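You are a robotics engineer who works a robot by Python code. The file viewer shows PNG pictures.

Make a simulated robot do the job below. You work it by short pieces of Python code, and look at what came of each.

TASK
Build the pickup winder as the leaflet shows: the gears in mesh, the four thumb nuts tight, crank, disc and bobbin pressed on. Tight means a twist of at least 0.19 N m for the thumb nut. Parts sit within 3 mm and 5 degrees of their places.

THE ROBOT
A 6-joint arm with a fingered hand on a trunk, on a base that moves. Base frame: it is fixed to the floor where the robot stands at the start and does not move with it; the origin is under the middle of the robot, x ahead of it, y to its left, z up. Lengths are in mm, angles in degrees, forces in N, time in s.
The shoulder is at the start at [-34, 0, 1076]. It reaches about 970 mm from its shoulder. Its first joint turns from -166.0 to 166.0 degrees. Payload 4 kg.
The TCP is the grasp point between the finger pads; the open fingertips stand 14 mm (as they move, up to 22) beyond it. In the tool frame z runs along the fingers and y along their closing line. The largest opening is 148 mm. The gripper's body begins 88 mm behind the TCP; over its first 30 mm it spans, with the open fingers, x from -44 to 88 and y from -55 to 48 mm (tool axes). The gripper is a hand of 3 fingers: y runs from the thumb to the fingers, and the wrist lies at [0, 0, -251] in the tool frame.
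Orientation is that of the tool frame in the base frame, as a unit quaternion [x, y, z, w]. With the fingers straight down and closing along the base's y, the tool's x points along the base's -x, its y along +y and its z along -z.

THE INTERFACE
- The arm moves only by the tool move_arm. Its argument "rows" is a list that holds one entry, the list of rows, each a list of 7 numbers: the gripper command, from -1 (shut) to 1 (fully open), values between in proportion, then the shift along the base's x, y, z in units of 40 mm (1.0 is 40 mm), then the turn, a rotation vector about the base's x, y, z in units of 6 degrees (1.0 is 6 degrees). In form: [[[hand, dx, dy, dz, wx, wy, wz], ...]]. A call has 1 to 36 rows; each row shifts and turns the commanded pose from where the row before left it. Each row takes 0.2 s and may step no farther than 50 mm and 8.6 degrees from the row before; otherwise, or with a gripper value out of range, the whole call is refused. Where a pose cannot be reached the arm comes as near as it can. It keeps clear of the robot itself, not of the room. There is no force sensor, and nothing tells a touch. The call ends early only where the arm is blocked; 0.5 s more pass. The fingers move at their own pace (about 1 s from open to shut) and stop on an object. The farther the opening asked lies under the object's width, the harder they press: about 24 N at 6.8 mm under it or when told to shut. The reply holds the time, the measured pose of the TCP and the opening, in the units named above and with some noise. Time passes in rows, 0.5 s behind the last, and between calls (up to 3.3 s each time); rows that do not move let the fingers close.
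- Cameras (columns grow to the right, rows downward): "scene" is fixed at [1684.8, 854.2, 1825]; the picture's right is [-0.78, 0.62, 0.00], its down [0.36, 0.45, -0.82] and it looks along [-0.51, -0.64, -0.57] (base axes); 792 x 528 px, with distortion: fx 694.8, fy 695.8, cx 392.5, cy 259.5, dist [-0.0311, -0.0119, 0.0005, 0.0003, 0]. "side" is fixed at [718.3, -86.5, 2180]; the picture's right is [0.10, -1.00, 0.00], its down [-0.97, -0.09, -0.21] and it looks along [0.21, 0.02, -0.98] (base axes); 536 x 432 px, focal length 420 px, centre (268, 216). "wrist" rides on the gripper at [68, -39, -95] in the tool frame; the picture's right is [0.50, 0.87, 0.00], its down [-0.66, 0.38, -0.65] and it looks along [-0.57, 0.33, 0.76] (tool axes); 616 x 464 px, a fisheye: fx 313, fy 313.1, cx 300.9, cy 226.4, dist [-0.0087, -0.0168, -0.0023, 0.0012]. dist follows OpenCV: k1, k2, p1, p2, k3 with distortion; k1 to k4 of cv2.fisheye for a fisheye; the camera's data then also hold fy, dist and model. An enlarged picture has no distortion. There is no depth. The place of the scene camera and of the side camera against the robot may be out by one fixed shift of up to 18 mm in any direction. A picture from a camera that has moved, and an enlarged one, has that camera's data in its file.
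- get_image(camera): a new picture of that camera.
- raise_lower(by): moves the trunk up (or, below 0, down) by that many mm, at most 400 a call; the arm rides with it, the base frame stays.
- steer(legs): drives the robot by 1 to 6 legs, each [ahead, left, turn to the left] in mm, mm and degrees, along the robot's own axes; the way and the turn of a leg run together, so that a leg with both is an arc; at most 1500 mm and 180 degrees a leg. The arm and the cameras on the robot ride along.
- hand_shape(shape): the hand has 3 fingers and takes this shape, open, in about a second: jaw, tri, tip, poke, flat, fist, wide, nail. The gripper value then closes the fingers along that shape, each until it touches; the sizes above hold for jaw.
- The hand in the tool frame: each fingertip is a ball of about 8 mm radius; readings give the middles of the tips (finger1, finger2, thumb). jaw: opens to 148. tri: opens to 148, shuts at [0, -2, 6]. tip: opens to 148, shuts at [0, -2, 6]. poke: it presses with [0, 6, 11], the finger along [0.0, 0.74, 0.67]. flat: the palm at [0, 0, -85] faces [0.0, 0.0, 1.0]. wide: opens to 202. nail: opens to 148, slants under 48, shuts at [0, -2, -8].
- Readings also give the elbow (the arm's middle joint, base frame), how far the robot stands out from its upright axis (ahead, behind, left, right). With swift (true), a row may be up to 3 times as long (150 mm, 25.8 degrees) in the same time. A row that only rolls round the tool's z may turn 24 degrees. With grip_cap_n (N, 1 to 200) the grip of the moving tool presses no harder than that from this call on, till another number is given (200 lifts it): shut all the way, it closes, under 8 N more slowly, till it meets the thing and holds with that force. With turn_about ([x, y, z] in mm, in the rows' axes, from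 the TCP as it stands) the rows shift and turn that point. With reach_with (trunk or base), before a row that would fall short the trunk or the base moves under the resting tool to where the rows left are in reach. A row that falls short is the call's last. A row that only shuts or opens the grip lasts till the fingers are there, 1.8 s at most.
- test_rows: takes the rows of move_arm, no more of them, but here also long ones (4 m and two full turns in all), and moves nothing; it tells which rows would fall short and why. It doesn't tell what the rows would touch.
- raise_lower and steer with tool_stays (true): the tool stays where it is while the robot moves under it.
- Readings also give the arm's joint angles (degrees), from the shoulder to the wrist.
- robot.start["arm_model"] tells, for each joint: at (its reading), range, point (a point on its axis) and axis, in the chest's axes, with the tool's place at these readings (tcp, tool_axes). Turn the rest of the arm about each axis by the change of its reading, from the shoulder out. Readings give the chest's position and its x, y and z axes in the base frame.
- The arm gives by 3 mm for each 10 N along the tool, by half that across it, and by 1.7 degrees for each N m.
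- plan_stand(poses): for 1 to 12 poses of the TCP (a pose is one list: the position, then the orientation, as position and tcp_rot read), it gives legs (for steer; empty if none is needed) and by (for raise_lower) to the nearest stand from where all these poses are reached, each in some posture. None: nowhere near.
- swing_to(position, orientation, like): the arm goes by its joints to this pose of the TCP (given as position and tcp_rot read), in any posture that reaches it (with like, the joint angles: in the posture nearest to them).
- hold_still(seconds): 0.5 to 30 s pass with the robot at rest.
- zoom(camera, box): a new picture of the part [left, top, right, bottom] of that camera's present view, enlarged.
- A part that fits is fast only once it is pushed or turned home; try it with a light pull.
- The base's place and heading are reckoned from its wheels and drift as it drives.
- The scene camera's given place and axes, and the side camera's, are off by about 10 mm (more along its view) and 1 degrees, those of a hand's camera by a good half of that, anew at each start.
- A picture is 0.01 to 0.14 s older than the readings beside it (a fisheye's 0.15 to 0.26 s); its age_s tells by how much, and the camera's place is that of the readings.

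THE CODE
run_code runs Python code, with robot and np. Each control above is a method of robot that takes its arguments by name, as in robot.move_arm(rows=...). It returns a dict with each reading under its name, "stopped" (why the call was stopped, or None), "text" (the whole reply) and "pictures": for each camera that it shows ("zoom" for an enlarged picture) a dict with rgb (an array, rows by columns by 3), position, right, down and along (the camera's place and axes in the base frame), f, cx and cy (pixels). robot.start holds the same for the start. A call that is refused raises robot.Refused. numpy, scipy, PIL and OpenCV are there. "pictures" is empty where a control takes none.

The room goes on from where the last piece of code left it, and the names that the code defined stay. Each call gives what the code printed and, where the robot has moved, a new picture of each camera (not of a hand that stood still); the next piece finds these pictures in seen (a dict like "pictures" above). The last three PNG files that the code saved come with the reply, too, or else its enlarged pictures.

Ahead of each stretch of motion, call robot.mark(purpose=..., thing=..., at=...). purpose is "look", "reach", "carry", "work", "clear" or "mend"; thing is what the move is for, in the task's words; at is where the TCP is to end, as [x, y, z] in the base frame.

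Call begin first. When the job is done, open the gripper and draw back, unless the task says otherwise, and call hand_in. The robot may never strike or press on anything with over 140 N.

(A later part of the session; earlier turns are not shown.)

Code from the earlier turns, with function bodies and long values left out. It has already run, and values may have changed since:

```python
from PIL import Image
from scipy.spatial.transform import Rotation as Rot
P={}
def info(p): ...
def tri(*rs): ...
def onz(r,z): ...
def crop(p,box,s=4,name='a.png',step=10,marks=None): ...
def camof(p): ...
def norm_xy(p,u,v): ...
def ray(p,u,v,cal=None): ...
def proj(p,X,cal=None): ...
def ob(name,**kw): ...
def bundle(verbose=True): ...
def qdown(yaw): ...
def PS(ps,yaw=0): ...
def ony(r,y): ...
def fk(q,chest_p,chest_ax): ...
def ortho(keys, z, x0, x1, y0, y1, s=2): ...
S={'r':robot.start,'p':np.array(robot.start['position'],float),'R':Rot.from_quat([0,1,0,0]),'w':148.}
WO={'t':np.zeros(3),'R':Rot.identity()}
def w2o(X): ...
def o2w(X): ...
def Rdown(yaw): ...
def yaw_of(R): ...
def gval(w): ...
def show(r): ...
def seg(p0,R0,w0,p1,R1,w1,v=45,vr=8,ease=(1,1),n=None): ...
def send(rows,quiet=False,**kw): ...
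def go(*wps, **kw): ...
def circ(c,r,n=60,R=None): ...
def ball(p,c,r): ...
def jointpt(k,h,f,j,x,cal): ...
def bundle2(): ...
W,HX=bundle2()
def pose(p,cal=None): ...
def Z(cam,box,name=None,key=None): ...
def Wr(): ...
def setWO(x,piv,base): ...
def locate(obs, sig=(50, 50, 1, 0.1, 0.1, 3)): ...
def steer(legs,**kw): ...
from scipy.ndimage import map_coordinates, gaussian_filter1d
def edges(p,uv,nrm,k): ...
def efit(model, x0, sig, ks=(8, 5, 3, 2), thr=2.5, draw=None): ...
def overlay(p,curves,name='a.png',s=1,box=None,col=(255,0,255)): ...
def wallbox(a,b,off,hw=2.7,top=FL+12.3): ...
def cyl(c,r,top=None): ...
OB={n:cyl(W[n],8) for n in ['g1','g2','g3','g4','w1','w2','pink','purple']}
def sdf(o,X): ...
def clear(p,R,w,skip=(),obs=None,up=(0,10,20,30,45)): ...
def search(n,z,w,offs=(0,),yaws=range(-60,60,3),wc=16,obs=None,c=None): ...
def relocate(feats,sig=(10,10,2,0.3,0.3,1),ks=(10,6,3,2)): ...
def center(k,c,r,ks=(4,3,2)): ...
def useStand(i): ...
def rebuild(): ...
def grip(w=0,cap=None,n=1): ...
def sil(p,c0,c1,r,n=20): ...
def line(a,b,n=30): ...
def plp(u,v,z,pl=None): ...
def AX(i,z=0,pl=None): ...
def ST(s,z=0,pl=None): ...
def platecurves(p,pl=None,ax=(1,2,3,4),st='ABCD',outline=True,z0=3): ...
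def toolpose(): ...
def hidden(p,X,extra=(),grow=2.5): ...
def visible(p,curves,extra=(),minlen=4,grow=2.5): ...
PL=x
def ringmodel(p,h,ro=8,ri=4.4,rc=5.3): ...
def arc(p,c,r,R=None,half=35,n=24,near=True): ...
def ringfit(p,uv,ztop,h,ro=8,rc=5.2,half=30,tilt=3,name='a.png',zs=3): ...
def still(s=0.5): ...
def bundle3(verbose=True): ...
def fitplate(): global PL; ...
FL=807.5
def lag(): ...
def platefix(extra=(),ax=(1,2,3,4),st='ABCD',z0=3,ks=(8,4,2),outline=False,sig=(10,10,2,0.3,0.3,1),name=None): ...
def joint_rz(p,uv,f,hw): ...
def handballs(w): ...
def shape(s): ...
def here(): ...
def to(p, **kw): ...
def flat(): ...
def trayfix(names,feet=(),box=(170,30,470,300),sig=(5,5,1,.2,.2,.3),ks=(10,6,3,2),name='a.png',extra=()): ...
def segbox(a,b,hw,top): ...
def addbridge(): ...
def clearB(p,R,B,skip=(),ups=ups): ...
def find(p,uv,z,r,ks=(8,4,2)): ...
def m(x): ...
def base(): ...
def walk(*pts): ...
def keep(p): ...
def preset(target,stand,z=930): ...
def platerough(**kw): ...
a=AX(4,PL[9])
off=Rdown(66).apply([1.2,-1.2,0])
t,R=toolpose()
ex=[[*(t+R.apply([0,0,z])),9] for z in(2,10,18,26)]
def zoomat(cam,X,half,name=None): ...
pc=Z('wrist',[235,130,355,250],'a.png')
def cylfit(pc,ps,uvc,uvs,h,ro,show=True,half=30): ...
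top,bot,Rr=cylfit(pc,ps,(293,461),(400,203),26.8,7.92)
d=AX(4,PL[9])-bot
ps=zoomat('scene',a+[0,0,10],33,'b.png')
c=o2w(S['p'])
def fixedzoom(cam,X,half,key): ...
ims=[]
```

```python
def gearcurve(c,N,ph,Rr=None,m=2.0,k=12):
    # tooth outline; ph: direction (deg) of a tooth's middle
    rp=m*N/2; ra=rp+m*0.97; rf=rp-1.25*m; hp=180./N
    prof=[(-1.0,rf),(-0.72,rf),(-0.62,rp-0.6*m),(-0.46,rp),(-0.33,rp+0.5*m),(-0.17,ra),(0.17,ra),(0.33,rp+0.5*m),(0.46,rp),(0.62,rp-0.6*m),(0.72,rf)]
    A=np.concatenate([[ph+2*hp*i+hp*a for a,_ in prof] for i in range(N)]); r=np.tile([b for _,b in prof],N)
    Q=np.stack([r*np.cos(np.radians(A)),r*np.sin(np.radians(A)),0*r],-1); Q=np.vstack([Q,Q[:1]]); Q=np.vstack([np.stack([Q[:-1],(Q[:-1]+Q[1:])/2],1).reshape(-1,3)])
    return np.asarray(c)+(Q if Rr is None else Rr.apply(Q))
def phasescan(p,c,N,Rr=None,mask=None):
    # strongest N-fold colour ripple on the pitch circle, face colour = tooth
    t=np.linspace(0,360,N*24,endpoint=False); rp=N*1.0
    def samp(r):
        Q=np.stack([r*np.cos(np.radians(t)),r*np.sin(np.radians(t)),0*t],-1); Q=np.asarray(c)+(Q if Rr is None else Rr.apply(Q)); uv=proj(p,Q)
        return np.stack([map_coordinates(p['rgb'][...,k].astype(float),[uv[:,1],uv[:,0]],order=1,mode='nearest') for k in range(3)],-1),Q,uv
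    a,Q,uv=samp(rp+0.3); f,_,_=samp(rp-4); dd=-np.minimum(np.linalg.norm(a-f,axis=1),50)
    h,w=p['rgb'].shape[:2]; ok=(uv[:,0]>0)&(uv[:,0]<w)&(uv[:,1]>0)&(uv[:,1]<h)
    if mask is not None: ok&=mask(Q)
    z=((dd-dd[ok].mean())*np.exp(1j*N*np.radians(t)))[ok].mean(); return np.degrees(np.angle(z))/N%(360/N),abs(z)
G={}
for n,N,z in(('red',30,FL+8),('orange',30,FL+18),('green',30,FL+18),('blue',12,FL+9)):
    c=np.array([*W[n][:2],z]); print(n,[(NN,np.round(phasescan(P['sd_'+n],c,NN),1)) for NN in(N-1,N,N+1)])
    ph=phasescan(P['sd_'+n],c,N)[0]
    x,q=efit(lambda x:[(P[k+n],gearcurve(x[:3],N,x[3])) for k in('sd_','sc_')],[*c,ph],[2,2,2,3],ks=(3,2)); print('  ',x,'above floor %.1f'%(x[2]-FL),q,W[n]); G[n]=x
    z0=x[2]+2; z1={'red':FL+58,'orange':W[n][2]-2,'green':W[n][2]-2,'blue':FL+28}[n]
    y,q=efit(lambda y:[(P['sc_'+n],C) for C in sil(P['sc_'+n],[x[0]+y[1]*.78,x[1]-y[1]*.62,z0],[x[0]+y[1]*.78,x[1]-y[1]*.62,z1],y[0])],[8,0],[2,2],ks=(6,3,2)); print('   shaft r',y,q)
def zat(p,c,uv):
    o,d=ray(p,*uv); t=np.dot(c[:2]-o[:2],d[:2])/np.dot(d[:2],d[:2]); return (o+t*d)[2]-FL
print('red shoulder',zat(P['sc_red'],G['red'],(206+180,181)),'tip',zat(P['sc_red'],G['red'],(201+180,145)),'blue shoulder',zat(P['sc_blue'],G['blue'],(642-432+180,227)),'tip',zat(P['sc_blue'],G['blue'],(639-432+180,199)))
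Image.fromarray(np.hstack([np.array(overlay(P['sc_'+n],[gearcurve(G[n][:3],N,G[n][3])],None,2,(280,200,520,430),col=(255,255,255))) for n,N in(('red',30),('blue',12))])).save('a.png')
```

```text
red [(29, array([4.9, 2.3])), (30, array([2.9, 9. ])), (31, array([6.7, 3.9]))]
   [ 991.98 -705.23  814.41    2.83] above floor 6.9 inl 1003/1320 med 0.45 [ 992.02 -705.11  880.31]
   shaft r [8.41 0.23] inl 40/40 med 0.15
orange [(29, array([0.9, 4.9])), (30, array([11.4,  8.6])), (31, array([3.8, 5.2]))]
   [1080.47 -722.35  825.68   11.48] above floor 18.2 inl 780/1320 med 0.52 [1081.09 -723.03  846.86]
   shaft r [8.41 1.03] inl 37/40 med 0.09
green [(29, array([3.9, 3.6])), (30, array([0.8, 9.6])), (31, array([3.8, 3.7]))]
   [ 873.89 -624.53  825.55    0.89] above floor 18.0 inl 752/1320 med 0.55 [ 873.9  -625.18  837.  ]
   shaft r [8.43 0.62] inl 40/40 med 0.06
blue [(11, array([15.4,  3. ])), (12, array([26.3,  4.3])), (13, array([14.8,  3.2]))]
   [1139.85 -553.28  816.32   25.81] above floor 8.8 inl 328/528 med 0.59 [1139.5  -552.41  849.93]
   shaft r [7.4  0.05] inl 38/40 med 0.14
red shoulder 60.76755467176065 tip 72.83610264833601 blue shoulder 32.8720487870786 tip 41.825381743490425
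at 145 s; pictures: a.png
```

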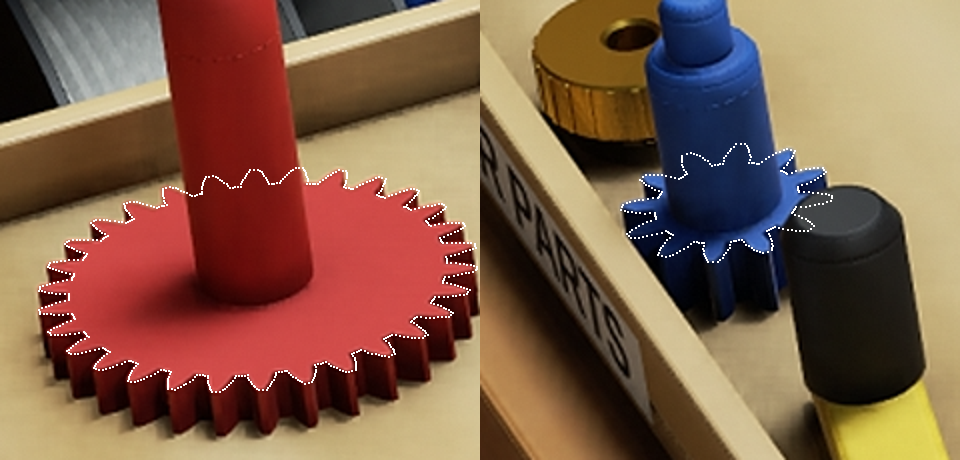

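```python
g=G['red']; robot.mark(purpose='reach',thing='red gear',at=[float(g[0]),float(g[1]),848])
r=walk((130,-640),(355,-875))
r=go(dict(p=[g[0],g[1],925],yaw=66),dict(p=[g[0],g[1],908],v=10),dict(n=2))
pa=Z('wrist',[150,30,450,300],'a.png')
```

```text
t 149.2 pos [886.4, -450.8, 935.6] cmd [ 886.4 -450.8  935.6] rot err [0. 0. 0.] yaw 66.43 w 27.6 stopped None
  tips [[19.5, 11.1, 5.9], [-18.8, 11.2, 6.7], [-0.4, -21.7, 6.5]] q [73.7, 57.2, 0.0, 43.6, 9.7, 76.8, -118.2] base [357.6, -880.2, 114.0]
  chest [385.6, -938.3, 1080.9] out [260.0, 301.0, 358.0, 705.0]
base (array([ 357.01, -881.46]), np.float64(113.66731520398757))
t 151.4 pos [991.2, -702.5, 905.3] cmd [ 991.54 -700.28  907.75] rot err [0.13 0.22 0.09] yaw 66.43 w 27.6 stopped None
  tips [[19.5, 11.1, 5.9], [-18.8, 11.2, 6.7], [-0.4, -21.7, 6.5]] q [96.3, 54.5, 0.0, 61.5, 10.7, 65.6, -143.3] base [357.9, -880.5, 114.0]
at 151 s; pictures: scene, wrist, side, a.png
```

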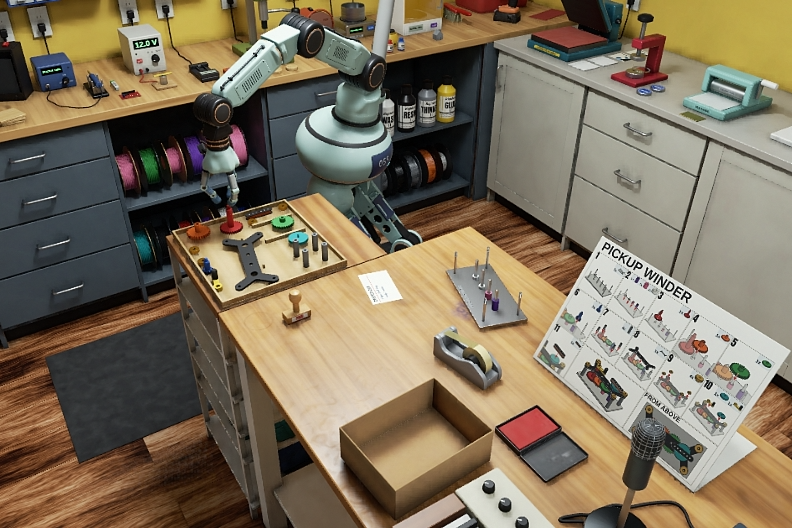

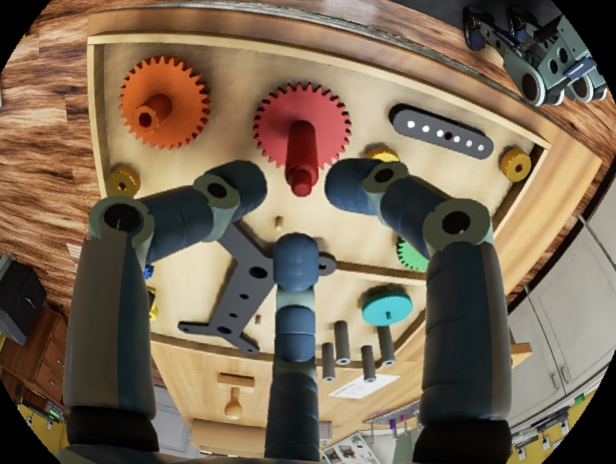

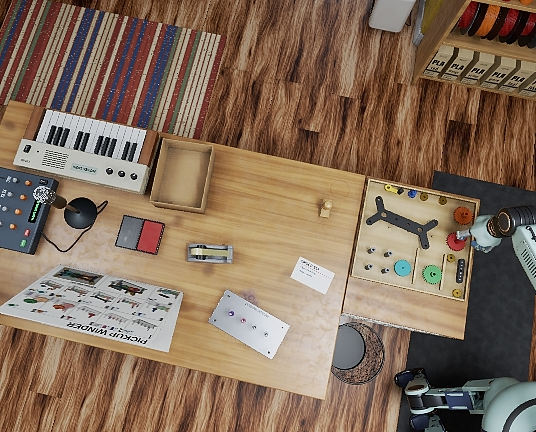

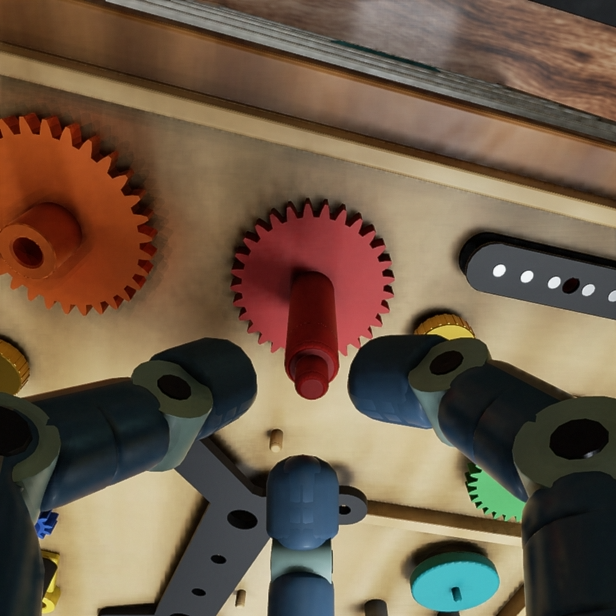

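```python
pr=Wr()
locate([(pa,n,uv) for n,uv in dict(red=(312,386),orange=(27,252),bob=(571,286),b4=(242,519),b3=(218,559)).items()]+[(pr,'n4',(519,166))],sig=(50,50,1,.15,.15,3))
feats=[(pa,C) for C in visible(pa,[gearcurve(G['red'][:3],30,G['red'][3])]+sil(pa,G['red'][:3]+[0,0,3],G['red'][:3]+[0,0,48],8.4))]
relocate(feats,sig=(3,3,1,.1,.1,.2),ks=(4,3,2)); flat(); print(here(),base())
r=go(to([g[0],g[1],900],n=2),to([g[0],g[1],846],v=12),dict(n=1),quiet=True)
r=grip(0,15)
a=AX(1,PL[9]); robot.mark(purpose='carry',thing='red gear',at=[float(a[0]),float(a[1]),858])
A1=np.array([140,-490.])
r=go(dict(d=[0,0,20],v=12),dict(d=[0,0,60],v=30),dict(p=preset(a,A1,945),yaw=66))
if r['width']>8: r=walk((150,-650),A1)
```

```text
corr [ 2.84 -2.45  0.4  -0.02  0.04 -0.29] res [[-0.4, 0.7], [0.2, -0.4], [0.1, -1.4], [0.2, 0.7], [0.1, -0.4], [-0.3, 2.0]]
reloc [-0.22 -0.4   0.62  0.02 -0.09 -0.01] inl 544/632 med 0.36 | WO rot [-0.   -0.04 -0.63] tcp world [ 994.25 -710.29  906.58] odom [991.2, -702.5, 905.3]
[ 994.25 -710.29  906.58] (array([ 359.02, -881.28]), np.float64(113.36650858638153))
t 154.3 pos [988.7, -695.6, 846.0] cmd [ 989.22 -695.24  847.16] rot err [0.13 0.22 0.09] yaw 66.43 w 13.8 stopped None
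  tips [[13.2, 7.8, 5.9], [-10.2, 5.3, 6.2], [0.0, -16.9, 6.0]] q [94.8, 58.6, 0.0, 63.5, 11.3, 59.4, -143.2] base [357.9, -880.5, 114.0]
t 157.2 pos [844.2, -494.5, 943.8] cmd [ 847.29 -493.63  943.72] rot err [-0.03  0.25 -0.21] yaw 66.43 w 12.9 stopped None
  tips [[11.0, 6.1, 6.1], [-9.8, 4.7, 5.5], [-0.1, -15.9, 5.9]] q [74.3, 44.0, 0.0, 68.0, 10.3, 65.9, -120.9] base [357.9, -880.5, 114.0]
t 160.6 pos [627.3, -104.3, 944.4] cmd [ 627.3 -104.3  944.4] rot err [0. 0. 0.] yaw 66.33 w 12.8 stopped None
  tips [[11.0, 6.1, 6.1], [-9.8, 4.7, 5.5], [-0.1, -15.9, 5.9]] q [74.4, 44.0, 0.0, 68.1, 10.4, 65.8, -121.0] base [142.9, -490.4, 113.6]
  chest [166.6, -546.3, 1080.4] out [260.0, 301.0, 358.0, 650.0]
base (array([ 148.34, -488.82]), np.float64(112.96650858638152))
at 161 s; pictures: scene, wrist, side
```

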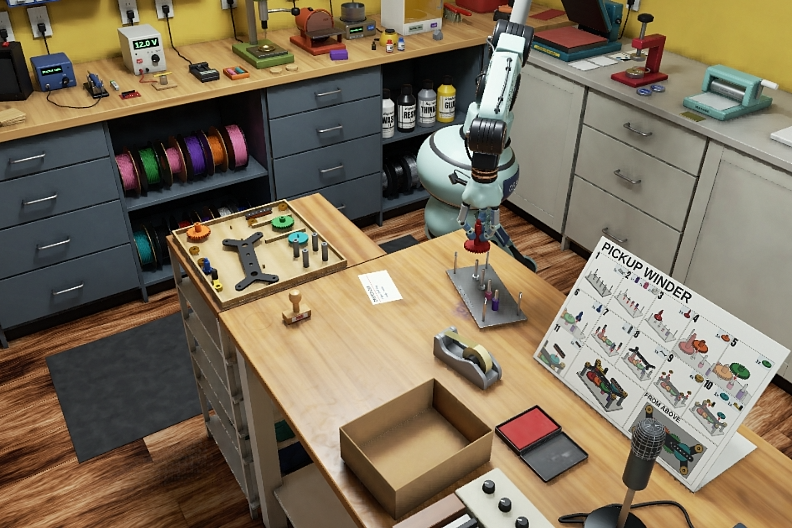

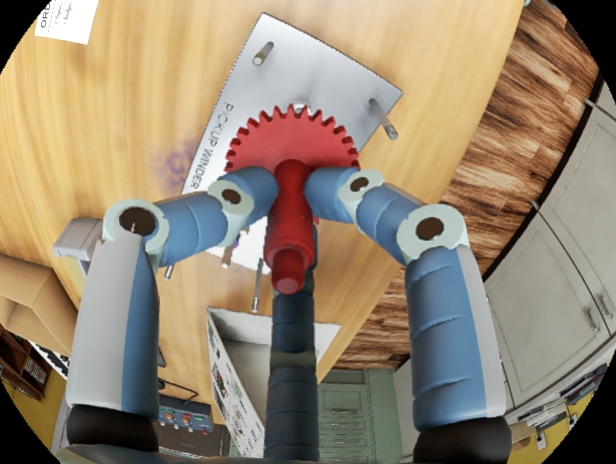

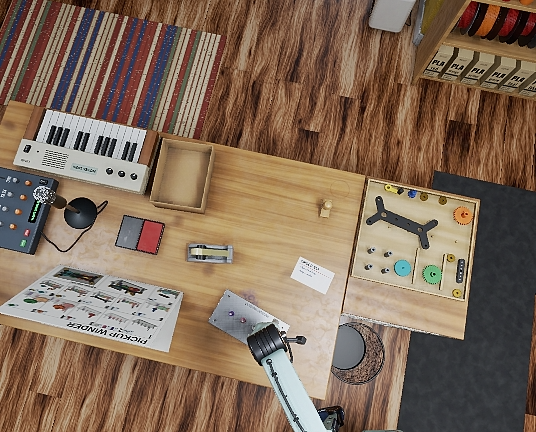

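```python
platerough(sA=(258,61),sB=(393,135),c1=(264,12),c2=(403,92),sD=(256,308),a4=(226,265))
off=Rdown(66).apply([0,-2.5,0])
r=go(dict(p=[a[0]-off[0],a[1]-off[1],919],yaw=66,v=15),dict(d=[0,0,-4],n=2),dict(n=3))
def heldgear(zt,N=30):
    t,R=toolpose(); e=[[*(t+R.apply([0,-2,z])),10] for z in range(-35,int(zt),8)]
    return e+[[*(t+R.apply([r_*np.cos(k),r_*np.sin(k)-2,zt+4])),9] for r_ in((10,25) if N==30 else(7,)) for k in np.linspace(0,6.28,20)]
ex=heldgear(31); platefix(ex,z0=28,outline=True)
pc=Z('wrist',[200,80,390,300],'a.png'); ps=zoomat('scene',a+[0,0,25],45,'b.png')
def gearfit(pc,ps,c0,N,hw,shaft,zs,ph=None,name='c.png',tilt0=(0,0)):
    # c0: centre of the wheel's top face; hw: depth from it to the bore's mouth; zs: span of shaft above it
    c0=np.array(c0,float); hid=lambda p,c:[[*(c+[0,0,z]),shaft+0.5] for z in np.arange(4,zs[1]+4,4)]
    if ph is None: ph=phasescan(pc,c0,N,mask=lambda Q:~hidden(pc,Q,hid(pc,c0)))[0]
    def cur(x): 
        Rr=Rot.from_rotvec(np.radians([x[4],x[5],0])); up=Rr.apply([0,0,1]); return gearcurve(x[:3],N,x[3],Rr),[(p,sil(p,x[:3]+up*zs[0],x[:3]+up*zs[1],shaft,24)) for p in(pc,ps)]
    x0=np.array([*c0,ph,*tilt0]); 
    def runs(ok):
        idx=np.where(ok)[0]; return [g for g in np.split(idx,np.where(np.diff(idx)>1)[0]+1) if len(g)>=4]
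    gc,sl=cur(x0); IG=[runs(~hidden(p,gc,hid(p,c0),1.5)) for p in(pc,ps)]; IS=[[runs(~hidden(p,C,(),1.0)) for C in L] for p,L in sl]
    def m(x):
        gc,sl=cur(x); out=[(p,gc[g]) for p,I in zip((pc,ps),IG) for g in I]
        return out+[(p,C[g]) for (p,L),I in zip(sl,IS) for C,II in zip(L,I) for g in II]
    x,q=efit(m,x0,[3,3,3,5,2,2],ks=(9,6,4,2)); Rr=Rot.from_rotvec(np.radians([x[4],x[5],0])); b=x[:3]-Rr.apply([0,0,hw]); t,R=toolpose()
    print('wheel',x[:3],'phase %.2f'%(x[3]%(360/N)),'tilt',x[4:],'mouth',b,q,'| tool wheel',R.inv().apply(x[:3]-t),'mouth',R.inv().apply(b-t))
    if name:
        u,v=proj(ps,x[:3]).astype(int)
        Image.fromarray(np.hstack([np.array(overlay(pc,[C for p,C in m(x) if p is pc],None,col=(255,255,255)))[:524],np.array(overlay(ps,[C for p,C in m(x) if p is ps]+platecurves(ps,outline=False),None,col=(255,255,255)))[:,max(0,u-200):u+200]])).save(name)
    return x,b
```

```text
corr [-3.56 -2.91  0.65  0.07 -0.01 -0.18] res [[0.1, -0.9], [0.7, -0.1], [-0.8, 0.9], [-0.1, 0.4], [-0.3, 1.7], [0.1, -0.5]]
[ 633.43 -111.01  946.33] (array([ 143.6 , -490.21]), np.float64(112.78805810631991))
t 162.4 pos [624.8, -100.7, 914.6] cmd [ 625.18 -100.87  913.07] rot err [ 0.13  0.22 -0.07] yaw 66.74 w 12.6 stopped None
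  tips [[11.0, 6.1, 6.1], [-9.8, 4.7, 5.5], [-0.1, -15.9, 5.9]] q [73.5, 46.1, 0.0, 69.3, 10.6, 62.5, -121.3] base [141.3, -488.2, 113.5]
reloc [ 0.57  1.74 -1.35 -0.29 -0.12  0.17] inl 456/587 med 0.46 | WO rot [-0.29 -0.13 -0.64] tcp world [ 631.54 -105.63  915.18] odom [624.8, -100.7, 914.6]
at 162 s; pictures: scene, wrist, side, a.png, b.png
```

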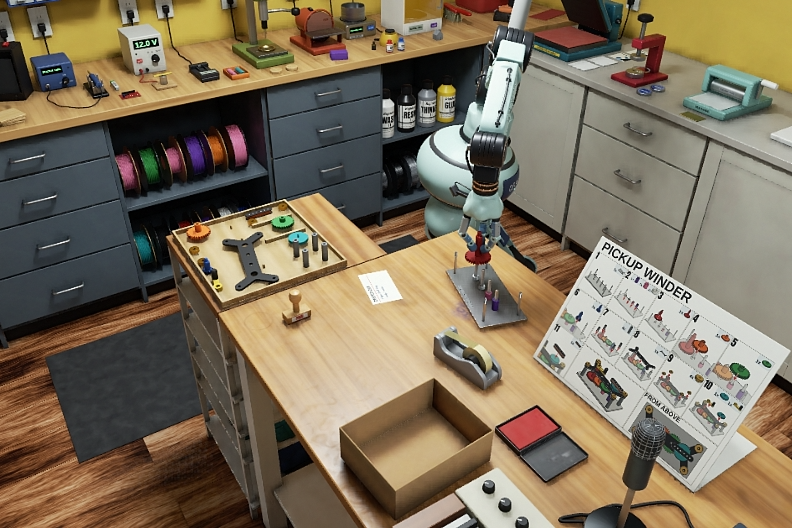

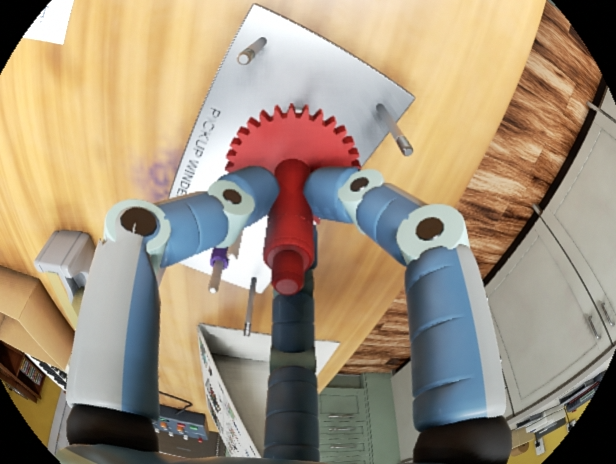

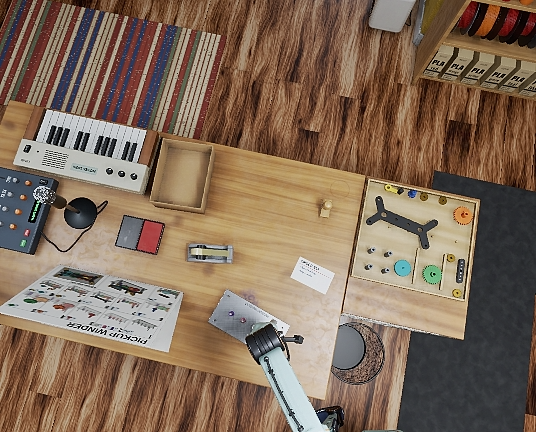

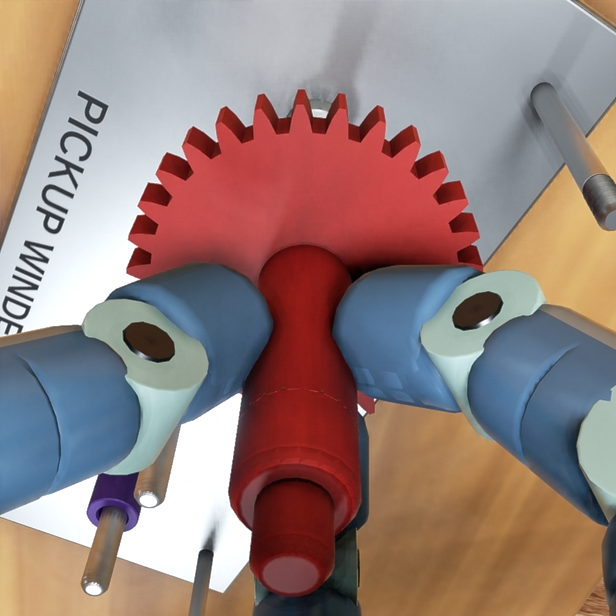

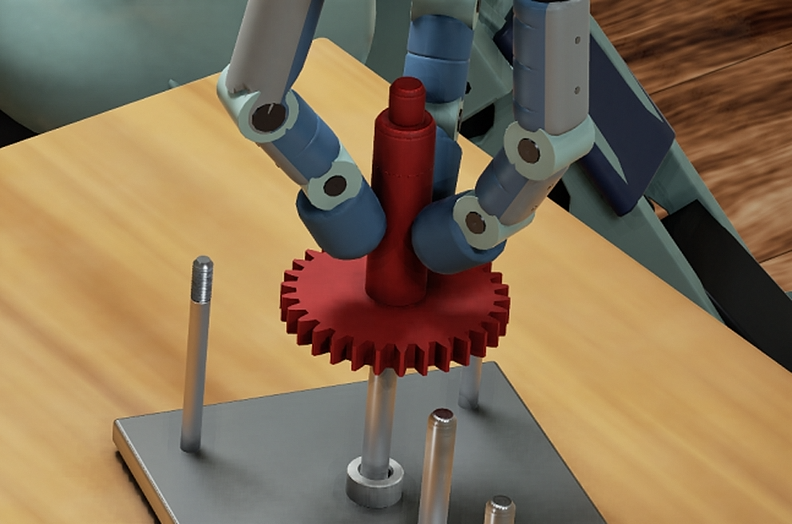

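```python
T1=tri(ray(pc,290,573),ray(ps,407,84)); T2=tri(ray(pc,304,281),ray(ps,396,292)); print(T1,T2)
x,b=gearfit(pc,ps,T2[0],30,7.5,8.4,(3,50))
print(a,a-b)
```

```text
(array([ 634.06, -108.86,  949.35]), [0.3257173510835897, 0.32571735108360006]) (array([ 633.84, -106.7 ,  881.81]), [0.3157037346946503, 0.3157037346949172])
wheel [ 634.   -106.34  882.64] phase 0.14 tilt [ 2.41 -0.2 ] mouth [ 634.02 -106.03  875.15] inl 624/824 med 0.50 | tool wheel [-0.45 -2.54 32.53] mouth [-0.77 -2.44 40.02]
[ 633.63 -108.57  867.16] [-0.39 -2.54 -7.99]
at 162 s; pictures: c.png
```

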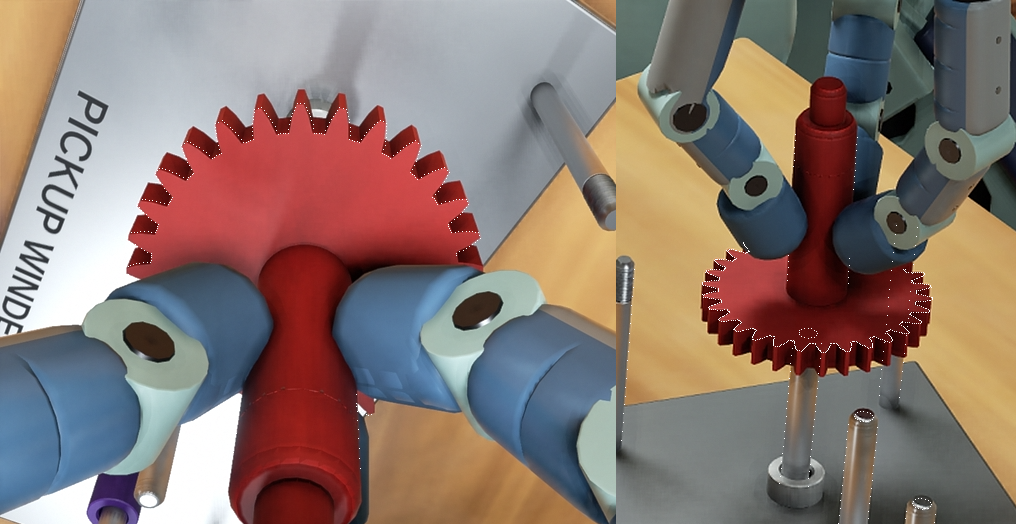

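```python
def align(b,tilt,target,dyaw=0,n=3):
    # turn the hand about the point b by -tilt (and dyaw), and put b at target
    t=here(); dR=Rot.from_rotvec(np.radians([0,0,dyaw]))*Rot.from_rotvec(-np.radians([tilt[0],tilt[1],0]))
    t1=np.asarray(target)+dR.apply(t-b)
    return dict(d=t1-t,R=dR*WO['R']*S['R'],n=n)
flat()
r=go(align(b,[2.1,-0.1],a+[0,0.2,5]),dict(d=[0,0,-14],v=3),dict(n=1))
ps=zoomat('scene',a+[0,0,10],45,'b.png')
```

```text
t 164.4 pos [624.7, -100.7, 895.5] cmd [ 624.87 -101.74  896.04] rot err [ 0.04  0.35 -0.07] yaw 66.74 w 13.1 stopped None
  tips [[11.0, 6.1, 6.1], [-9.8, 4.7, 5.5], [-0.1, -15.9, 5.9]] q [72.8, 48.2, 0.0, 68.0, 8.9, 63.0, -119.8] base [141.3, -488.3, 113.5]
at 164 s; pictures: scene, wrist, side, b.png
```

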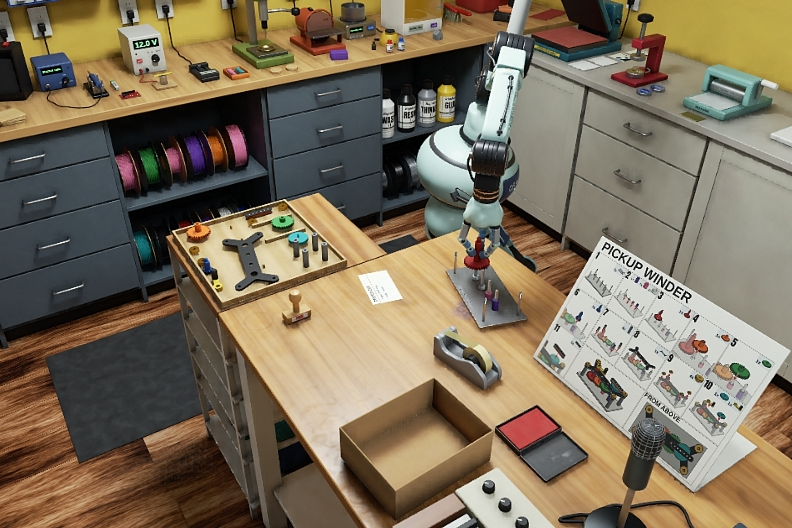

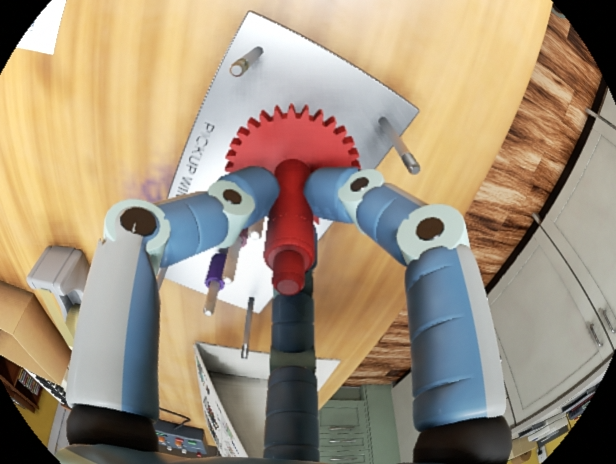

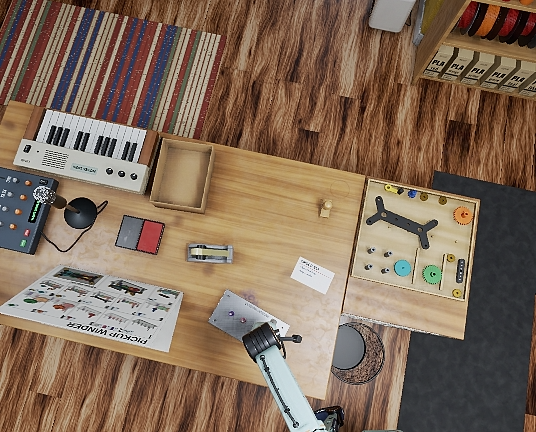

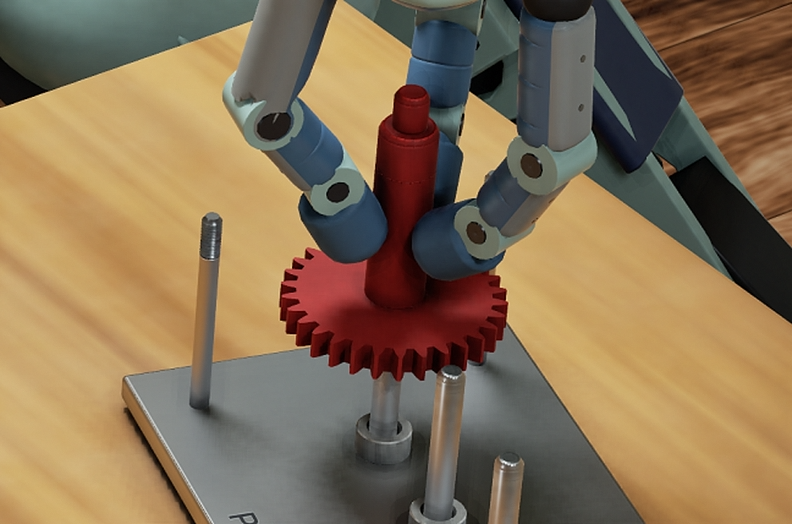

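```python
r=go(dict(d=[0,0,-34],v=11),dict(d=[0,0,-5],v=3))
robot.mark(purpose='clear',thing='red gear',at=[633,-109,945])
grip(28)
c=o2w(S['p']); go(dict(p=[c[0],c[1],880],v=20),dict(p=[c[0],c[1],945],yaw=66,v=35),quiet=True)
def seated(i,N,ztop,name='a.png',cams=('scene',),mask=None):
    c=AX(i,ztop); pp=[zoomat(cam,c,30 if cam=='scene' else 22) for cam in cams]
    ph=phasescan(pp[0],c,N,mask=mask)[0]
    x,q=efit(lambda x:[(p,gearcurve(x[:3],N,x[3])) for p in pp],[*c,ph],[.3,.3,3,3],ks=(6,4,2)); print('seated',i,'z %.2f'%(x[2]-PL[3]),'xy',x[:2]-c[:2],'phase %.2f'%(x[3]%(360/N)),q)
    if name: overlay(pp[0],[gearcurve(x[:3],N,x[3])],name,col=(255,255,255))
    return x[3]%(360/N)
PH={'red':seated(1,30,14.5)}
g=G['orange']; robot.mark(purpose='reach',thing='orange gear',at=[float(g[0]),float(g[1]),845])
r=walk((160,-680),(450,-950))
r=go(dict(p=[g[0],g[1],915],yaw=66),dict(p=[g[0],g[1],882],v=14),dict(d=[0,0,-3],n=2),dict(n=2))
pa=Z('wrist',[150,30,450,300],'b.png')
```

```text
t 165.8 pos [623.6, -101.5, 859.0] cmd [ 624.87 -101.74  857.04] rot err [-0.12  0.38 -0.07] yaw 66.74 w 13.0 stopped None
  tips [[11.0, 6.1, 6.1], [-9.8, 4.7, 5.5], [0.4, -14.9, 6.6]] q [72.2, 51.0, 0.0, 69.2, 9.2, 58.9, -119.9] base [141.3, -488.3, 113.5]
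t 166.9 pos [623.8, -102.0, 857.6] cmd [ 624.87 -101.74  857.04] rot err [-0.12  0.38 -0.23] yaw 66.58 w 28.1 stopped None
  tips [[19.2, 10.9, 6.2], [-18.6, 10.9, 5.8], [0.0, -21.8, 6.0]] q [72.2, 51.0, 0.0, 69.2, 9.2, 58.8, -119.9] base [141.3, -488.3, 113.5]
seated 1 z 14.17 xy [-0.29  0.01] phase 6.31 inl 191/660 med 0.84
t 172.1 pos [938.9, -559.9, 944.4] cmd [ 938.9 -559.9  944.4] rot err [0. 0. 0.] yaw 66.17 w 28.1 stopped None
  tips [[19.2, 10.9, 6.2], [-18.6, 10.9, 5.8], [0.0, -21.8, 6.0]] q [74.2, 44.0, 0.0, 67.9, 10.2, 66.1, -121.2] base [449.1, -941.3, 113.3]
  chest [477.1, -999.7, 1081.2] out [260.0, 301.0, 359.0, 649.0]
base (array([ 446.47, -944.22]), np.float64(112.66031117116263))
t 174.8 pos [1081.2, -713.1, 877.4] cmd [1080.58 -712.36  878.42] rot err [0.1  0.48 0.2 ] yaw 66.84 w 28.1 stopped None
  tips [[19.2, 10.9, 6.2], [-18.6, 10.9, 5.8], [0.0, -21.8, 6.0]] q [91.2, 58.8, 0.0, 56.1, 10.7, 66.2, -139.1] base [449.5, -941.7, 113.3]
at 175 s; pictures: scene, wrist, side, a.png, b.png
```

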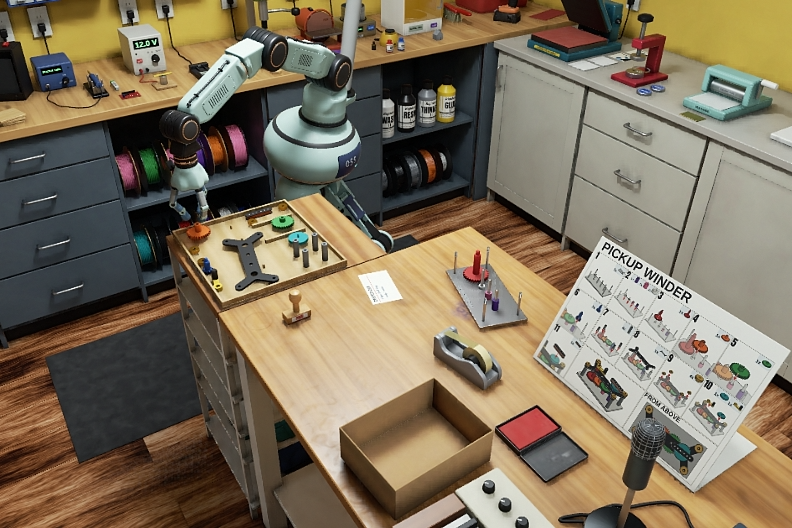

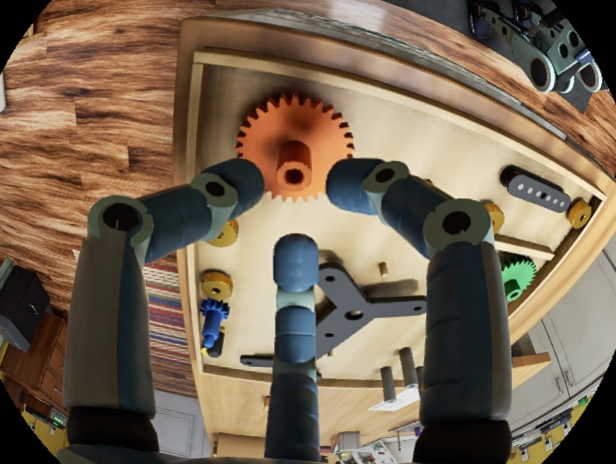

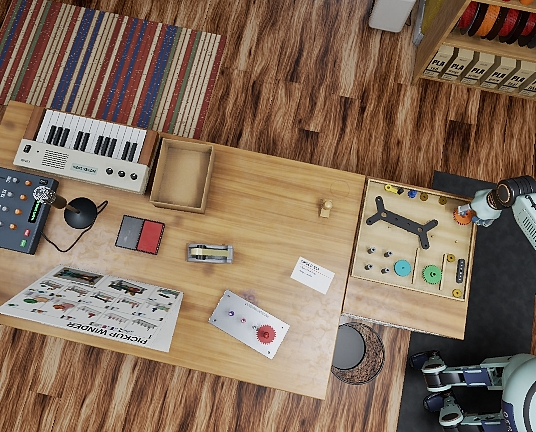

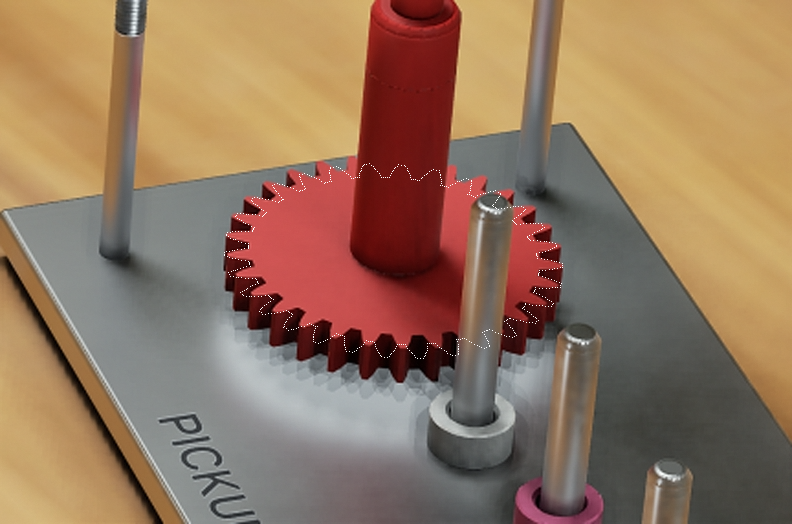

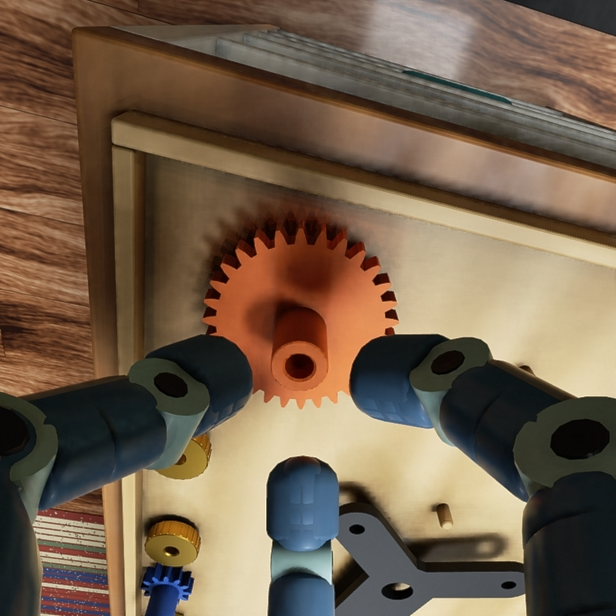

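```python
def seated(i,N,ztop,name='a.png',mask=None,cams=('scene','side')):
    c=AX(i,ztop); pp=[zoomat(cam,c,30 if cam=='scene' else 22) for cam in cams]
    best=None
    for dz in np.arange(-3,3.1,0.5):
        ph,s=phasescan(pp[0],c+[0,0,dz],N,mask=mask)
        if best is None or s>best[0]: best=(s,dz,ph)
    x,q=efit(lambda x:[(p,gearcurve(x[:3],N,x[3])) for p in pp],[*(c+[0,0,best[1]]),best[2]],[1,1,3,3],ks=(6,4,2)); print('seated',i,'z %.2f'%(x[2]-PL[3]),'xy',x[:2]-c[:2],'phase %.2f'%(x[3]%(360/N)),q)
    if name: Image.fromarray(np.hstack([np.array(overlay(p,[gearcurve(x[:3],N,x[3])],None,col=(255,255,255)))[(p['rgb'].shape[0]-432)//2:][:432,(p['rgb'].shape[1]-460)//2:][:,:460] for p in pp])).save(name)
    return x[3]%(360/N)
PH['red']=seated(1,30,15.5)
p=zoomat('scene',AX(2,12),30)
overlay(p,[circ(AX(2,z),7.93) for z in(0,7)]+[circ(AX(3,z),7.9) for z in(0,16.8)]+platecurves(p,outline=False),'b.png')
```

```text
seated 1 z 16.17 xy [-0.4   0.06] phase 0.27 inl 955/1320 med 0.54
at 175 s; pictures: a.png, b.png
```

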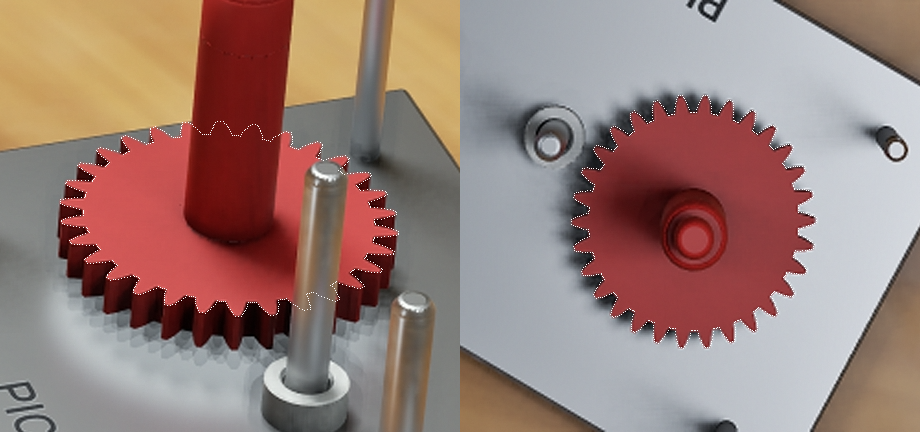

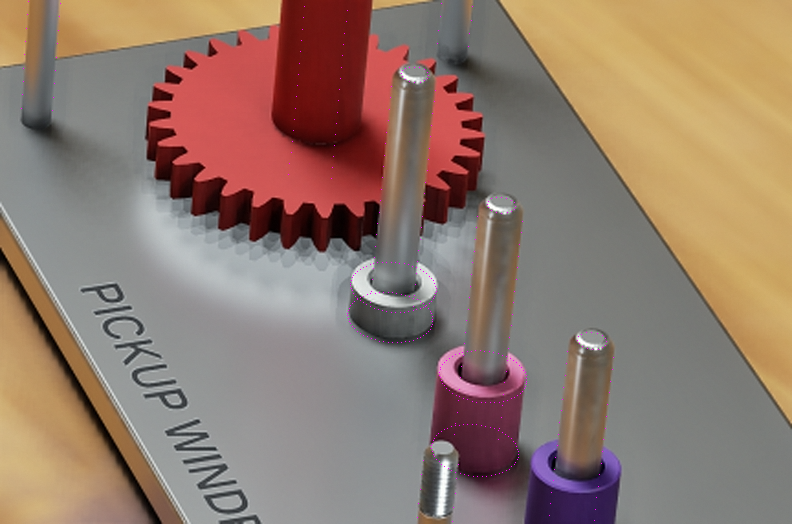

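```python
FL=806.5; rebuild()
ims=[]
for n in('orange','green'):
    ps_=[zoomat('scene',G[n][:3]+[8,22,-8],14) for _ in range(1)]; p=ps_[0]
    im=np.clip((p['rgb']/255.)**0.55*255,0,255).astype(np.uint8); ims.append(im[100:420]); P['sc_pin_'+n]=p
Image.fromarray(np.vstack(ims)).save('a.png')
pr=Wr()
locate([(pa,n,uv) for n,uv in dict(orange=(299,365),n1=(172,551),bC=(357,529),b4=(397,591),bD=(509,585)).items()]+[(pr,'n4',(583,214)),(pr,'bob',(541,195))],sig=(50,50,1,.15,.15,3))
pz=Z('wrist',[230,80,370,220])
feats=[(pz,C) for C in visible(pz,[gearcurve(G['orange'][:3],30,G['orange'][3]),circ([*G['orange'][:2],W['orange'][2]],8.3)],[[*G['orange'][:2],z,9] for z in(830,838)])]
relocate(feats,sig=(3,3,1,.1,.1,.2),ks=(6,3,2)); flat(); print(here(),base())
overlay(pz,[C for _,C in feats],'b.png',col=(255,255,255))
```

```text
corr [-1.31  1.06 -0.22 -0.12  0.    0.02] res [[-0.2, 0.7], [-0.5, -0.0], [0.0, -2.2], [0.8, 0.4], [-0.2, -1.6], [-0.5, 2.9], [2.5, -0.2]]
reloc [-0.45 -0.1   0.31  1.06 -0.01  0.09] inl 238/469 med 0.50 | WO rot [ 0.94 -0.   -0.54] tcp world [1079.32 -722.13  878.07] odom [1081.2, -713.1, 877.4]
[1079.32 -722.13  878.07] (array([ 445.51, -944.81]), np.float64(112.76434908924158))
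at 175 s; pictures: a.png, b.png
```

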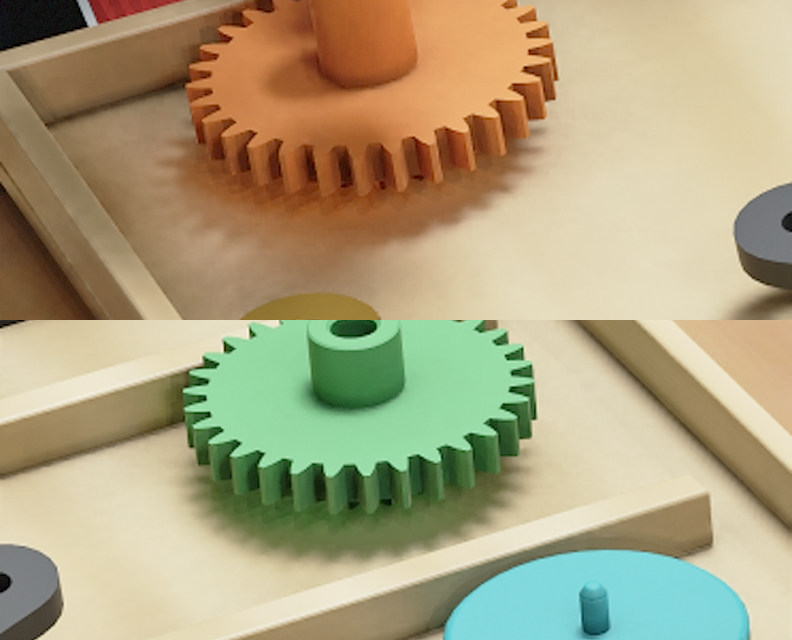

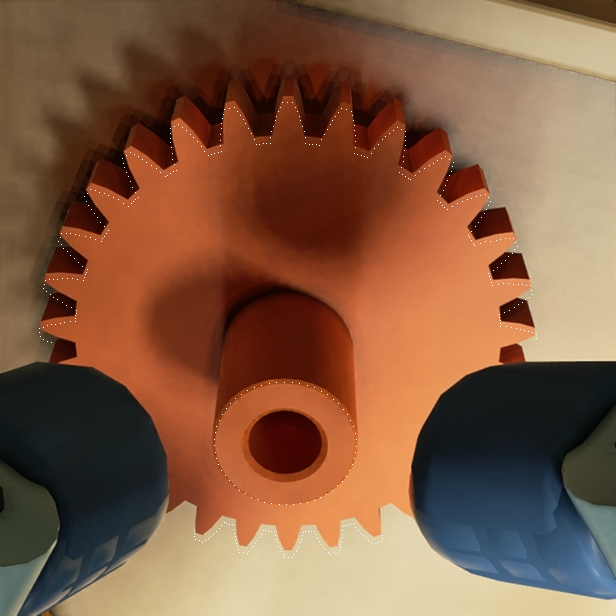

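```python
r=go(to([g[0],g[1]-0.3,872],n=2),to([g[0],g[1]-0.3,844.3],v=10),dict(n=1),quiet=True)
r=grip(0,15)
a=AX(2,PL[9]); robot.mark(purpose='carry',thing='orange gear',at=[float(a[0]),float(a[1]),858])
POCK=np.array([206,-320.])
LEAN=Rot.from_rotvec(np.radians(22)*np.array([0.656,-0.755,0]))
r=go(dict(d=[0,0,20],v=12),dict(d=[0,0,60],v=30),dict(p=preset(a+[-15,-15,0],POCK,965),R=LEAN*Rdown(66)))
def walk(*pts):
    c,h=base(); legs=[]; R=Rot.from_euler('z',-h,degrees=True)
    for q in pts:
        d=R.apply([q[0]-c[0],q[1]-c[1],0]); legs.append([float(d[0]),float(d[1]),0]); c=np.array(q[:2],float)
    Rc=S['R']; r=steer(legs)
    S['R']=Rot.from_euler('z',np.degrees((Rot.from_quat(r['tcp_rot'])*Rc.inv()).as_rotvec()[2]),degrees=True)*Rc
    if r['stopped']: print(r['text'])
    print('base',base()); return r
if r['width']>8: r=walk((165,-690),(135,-480),POCK)
t,R=toolpose(); ps=zoomat('scene',t+R.apply([0,0,22]),30,'a.png'); pc=Z('wrist',[190,70,400,280],'b.png')
```

```text
t 177.5 pos [1082.2, -713.7, 844.6] cmd [1081.73 -712.88  844.66] rot err [-0.06  0.51  0.2 ] yaw 66.84 w 12.0 stopped None
  tips [[11.1, 5.5, 6.3], [-12.0, 6.8, 5.0], [-0.7, -12.6, 6.5]] q [90.7, 61.4, 0.0, 56.4, 11.0, 63.2, -139.3] base [449.5, -941.7, 113.3]
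t 180.3 pos [879.8, -703.8, 964.5] cmd [ 876.94 -702.56  964.33] rot err [-0.1   0.47  0.08] yaw 68.18 w 12.5 stopped None
  tips [[9.6, 5.8, 5.8], [-11.5, 8.0, 5.3], [0.0, -12.1, 5.5]] q [85.1, 14.8, 0.0, 121.3, 34.1, 25.4, -155.2] base [449.6, -941.7, 113.3]
t 185.6 pos [627.5, -78.3, 964.7] cmd [627.5 -78.3 964.7] rot err [0. 0. 0.] yaw 68.34 w 12.4 stopped None
  tips [[9.6, 5.8, 5.8], [-13.4, 7.9, 4.2], [0.0, -12.1, 5.5]] q [85.1, 14.8, 0.0, 121.3, 34.0, 25.5, -155.1] base [201.5, -317.9, 113.3]
  chest [228.6, -377.7, 1080.8] out [260.0, 301.0, 358.0, 519.0]
base (array([ 203.35, -318.72]), np.float64(112.76434908924158))
at 186 s; pictures: scene, wrist, side, a.png, b.png
```

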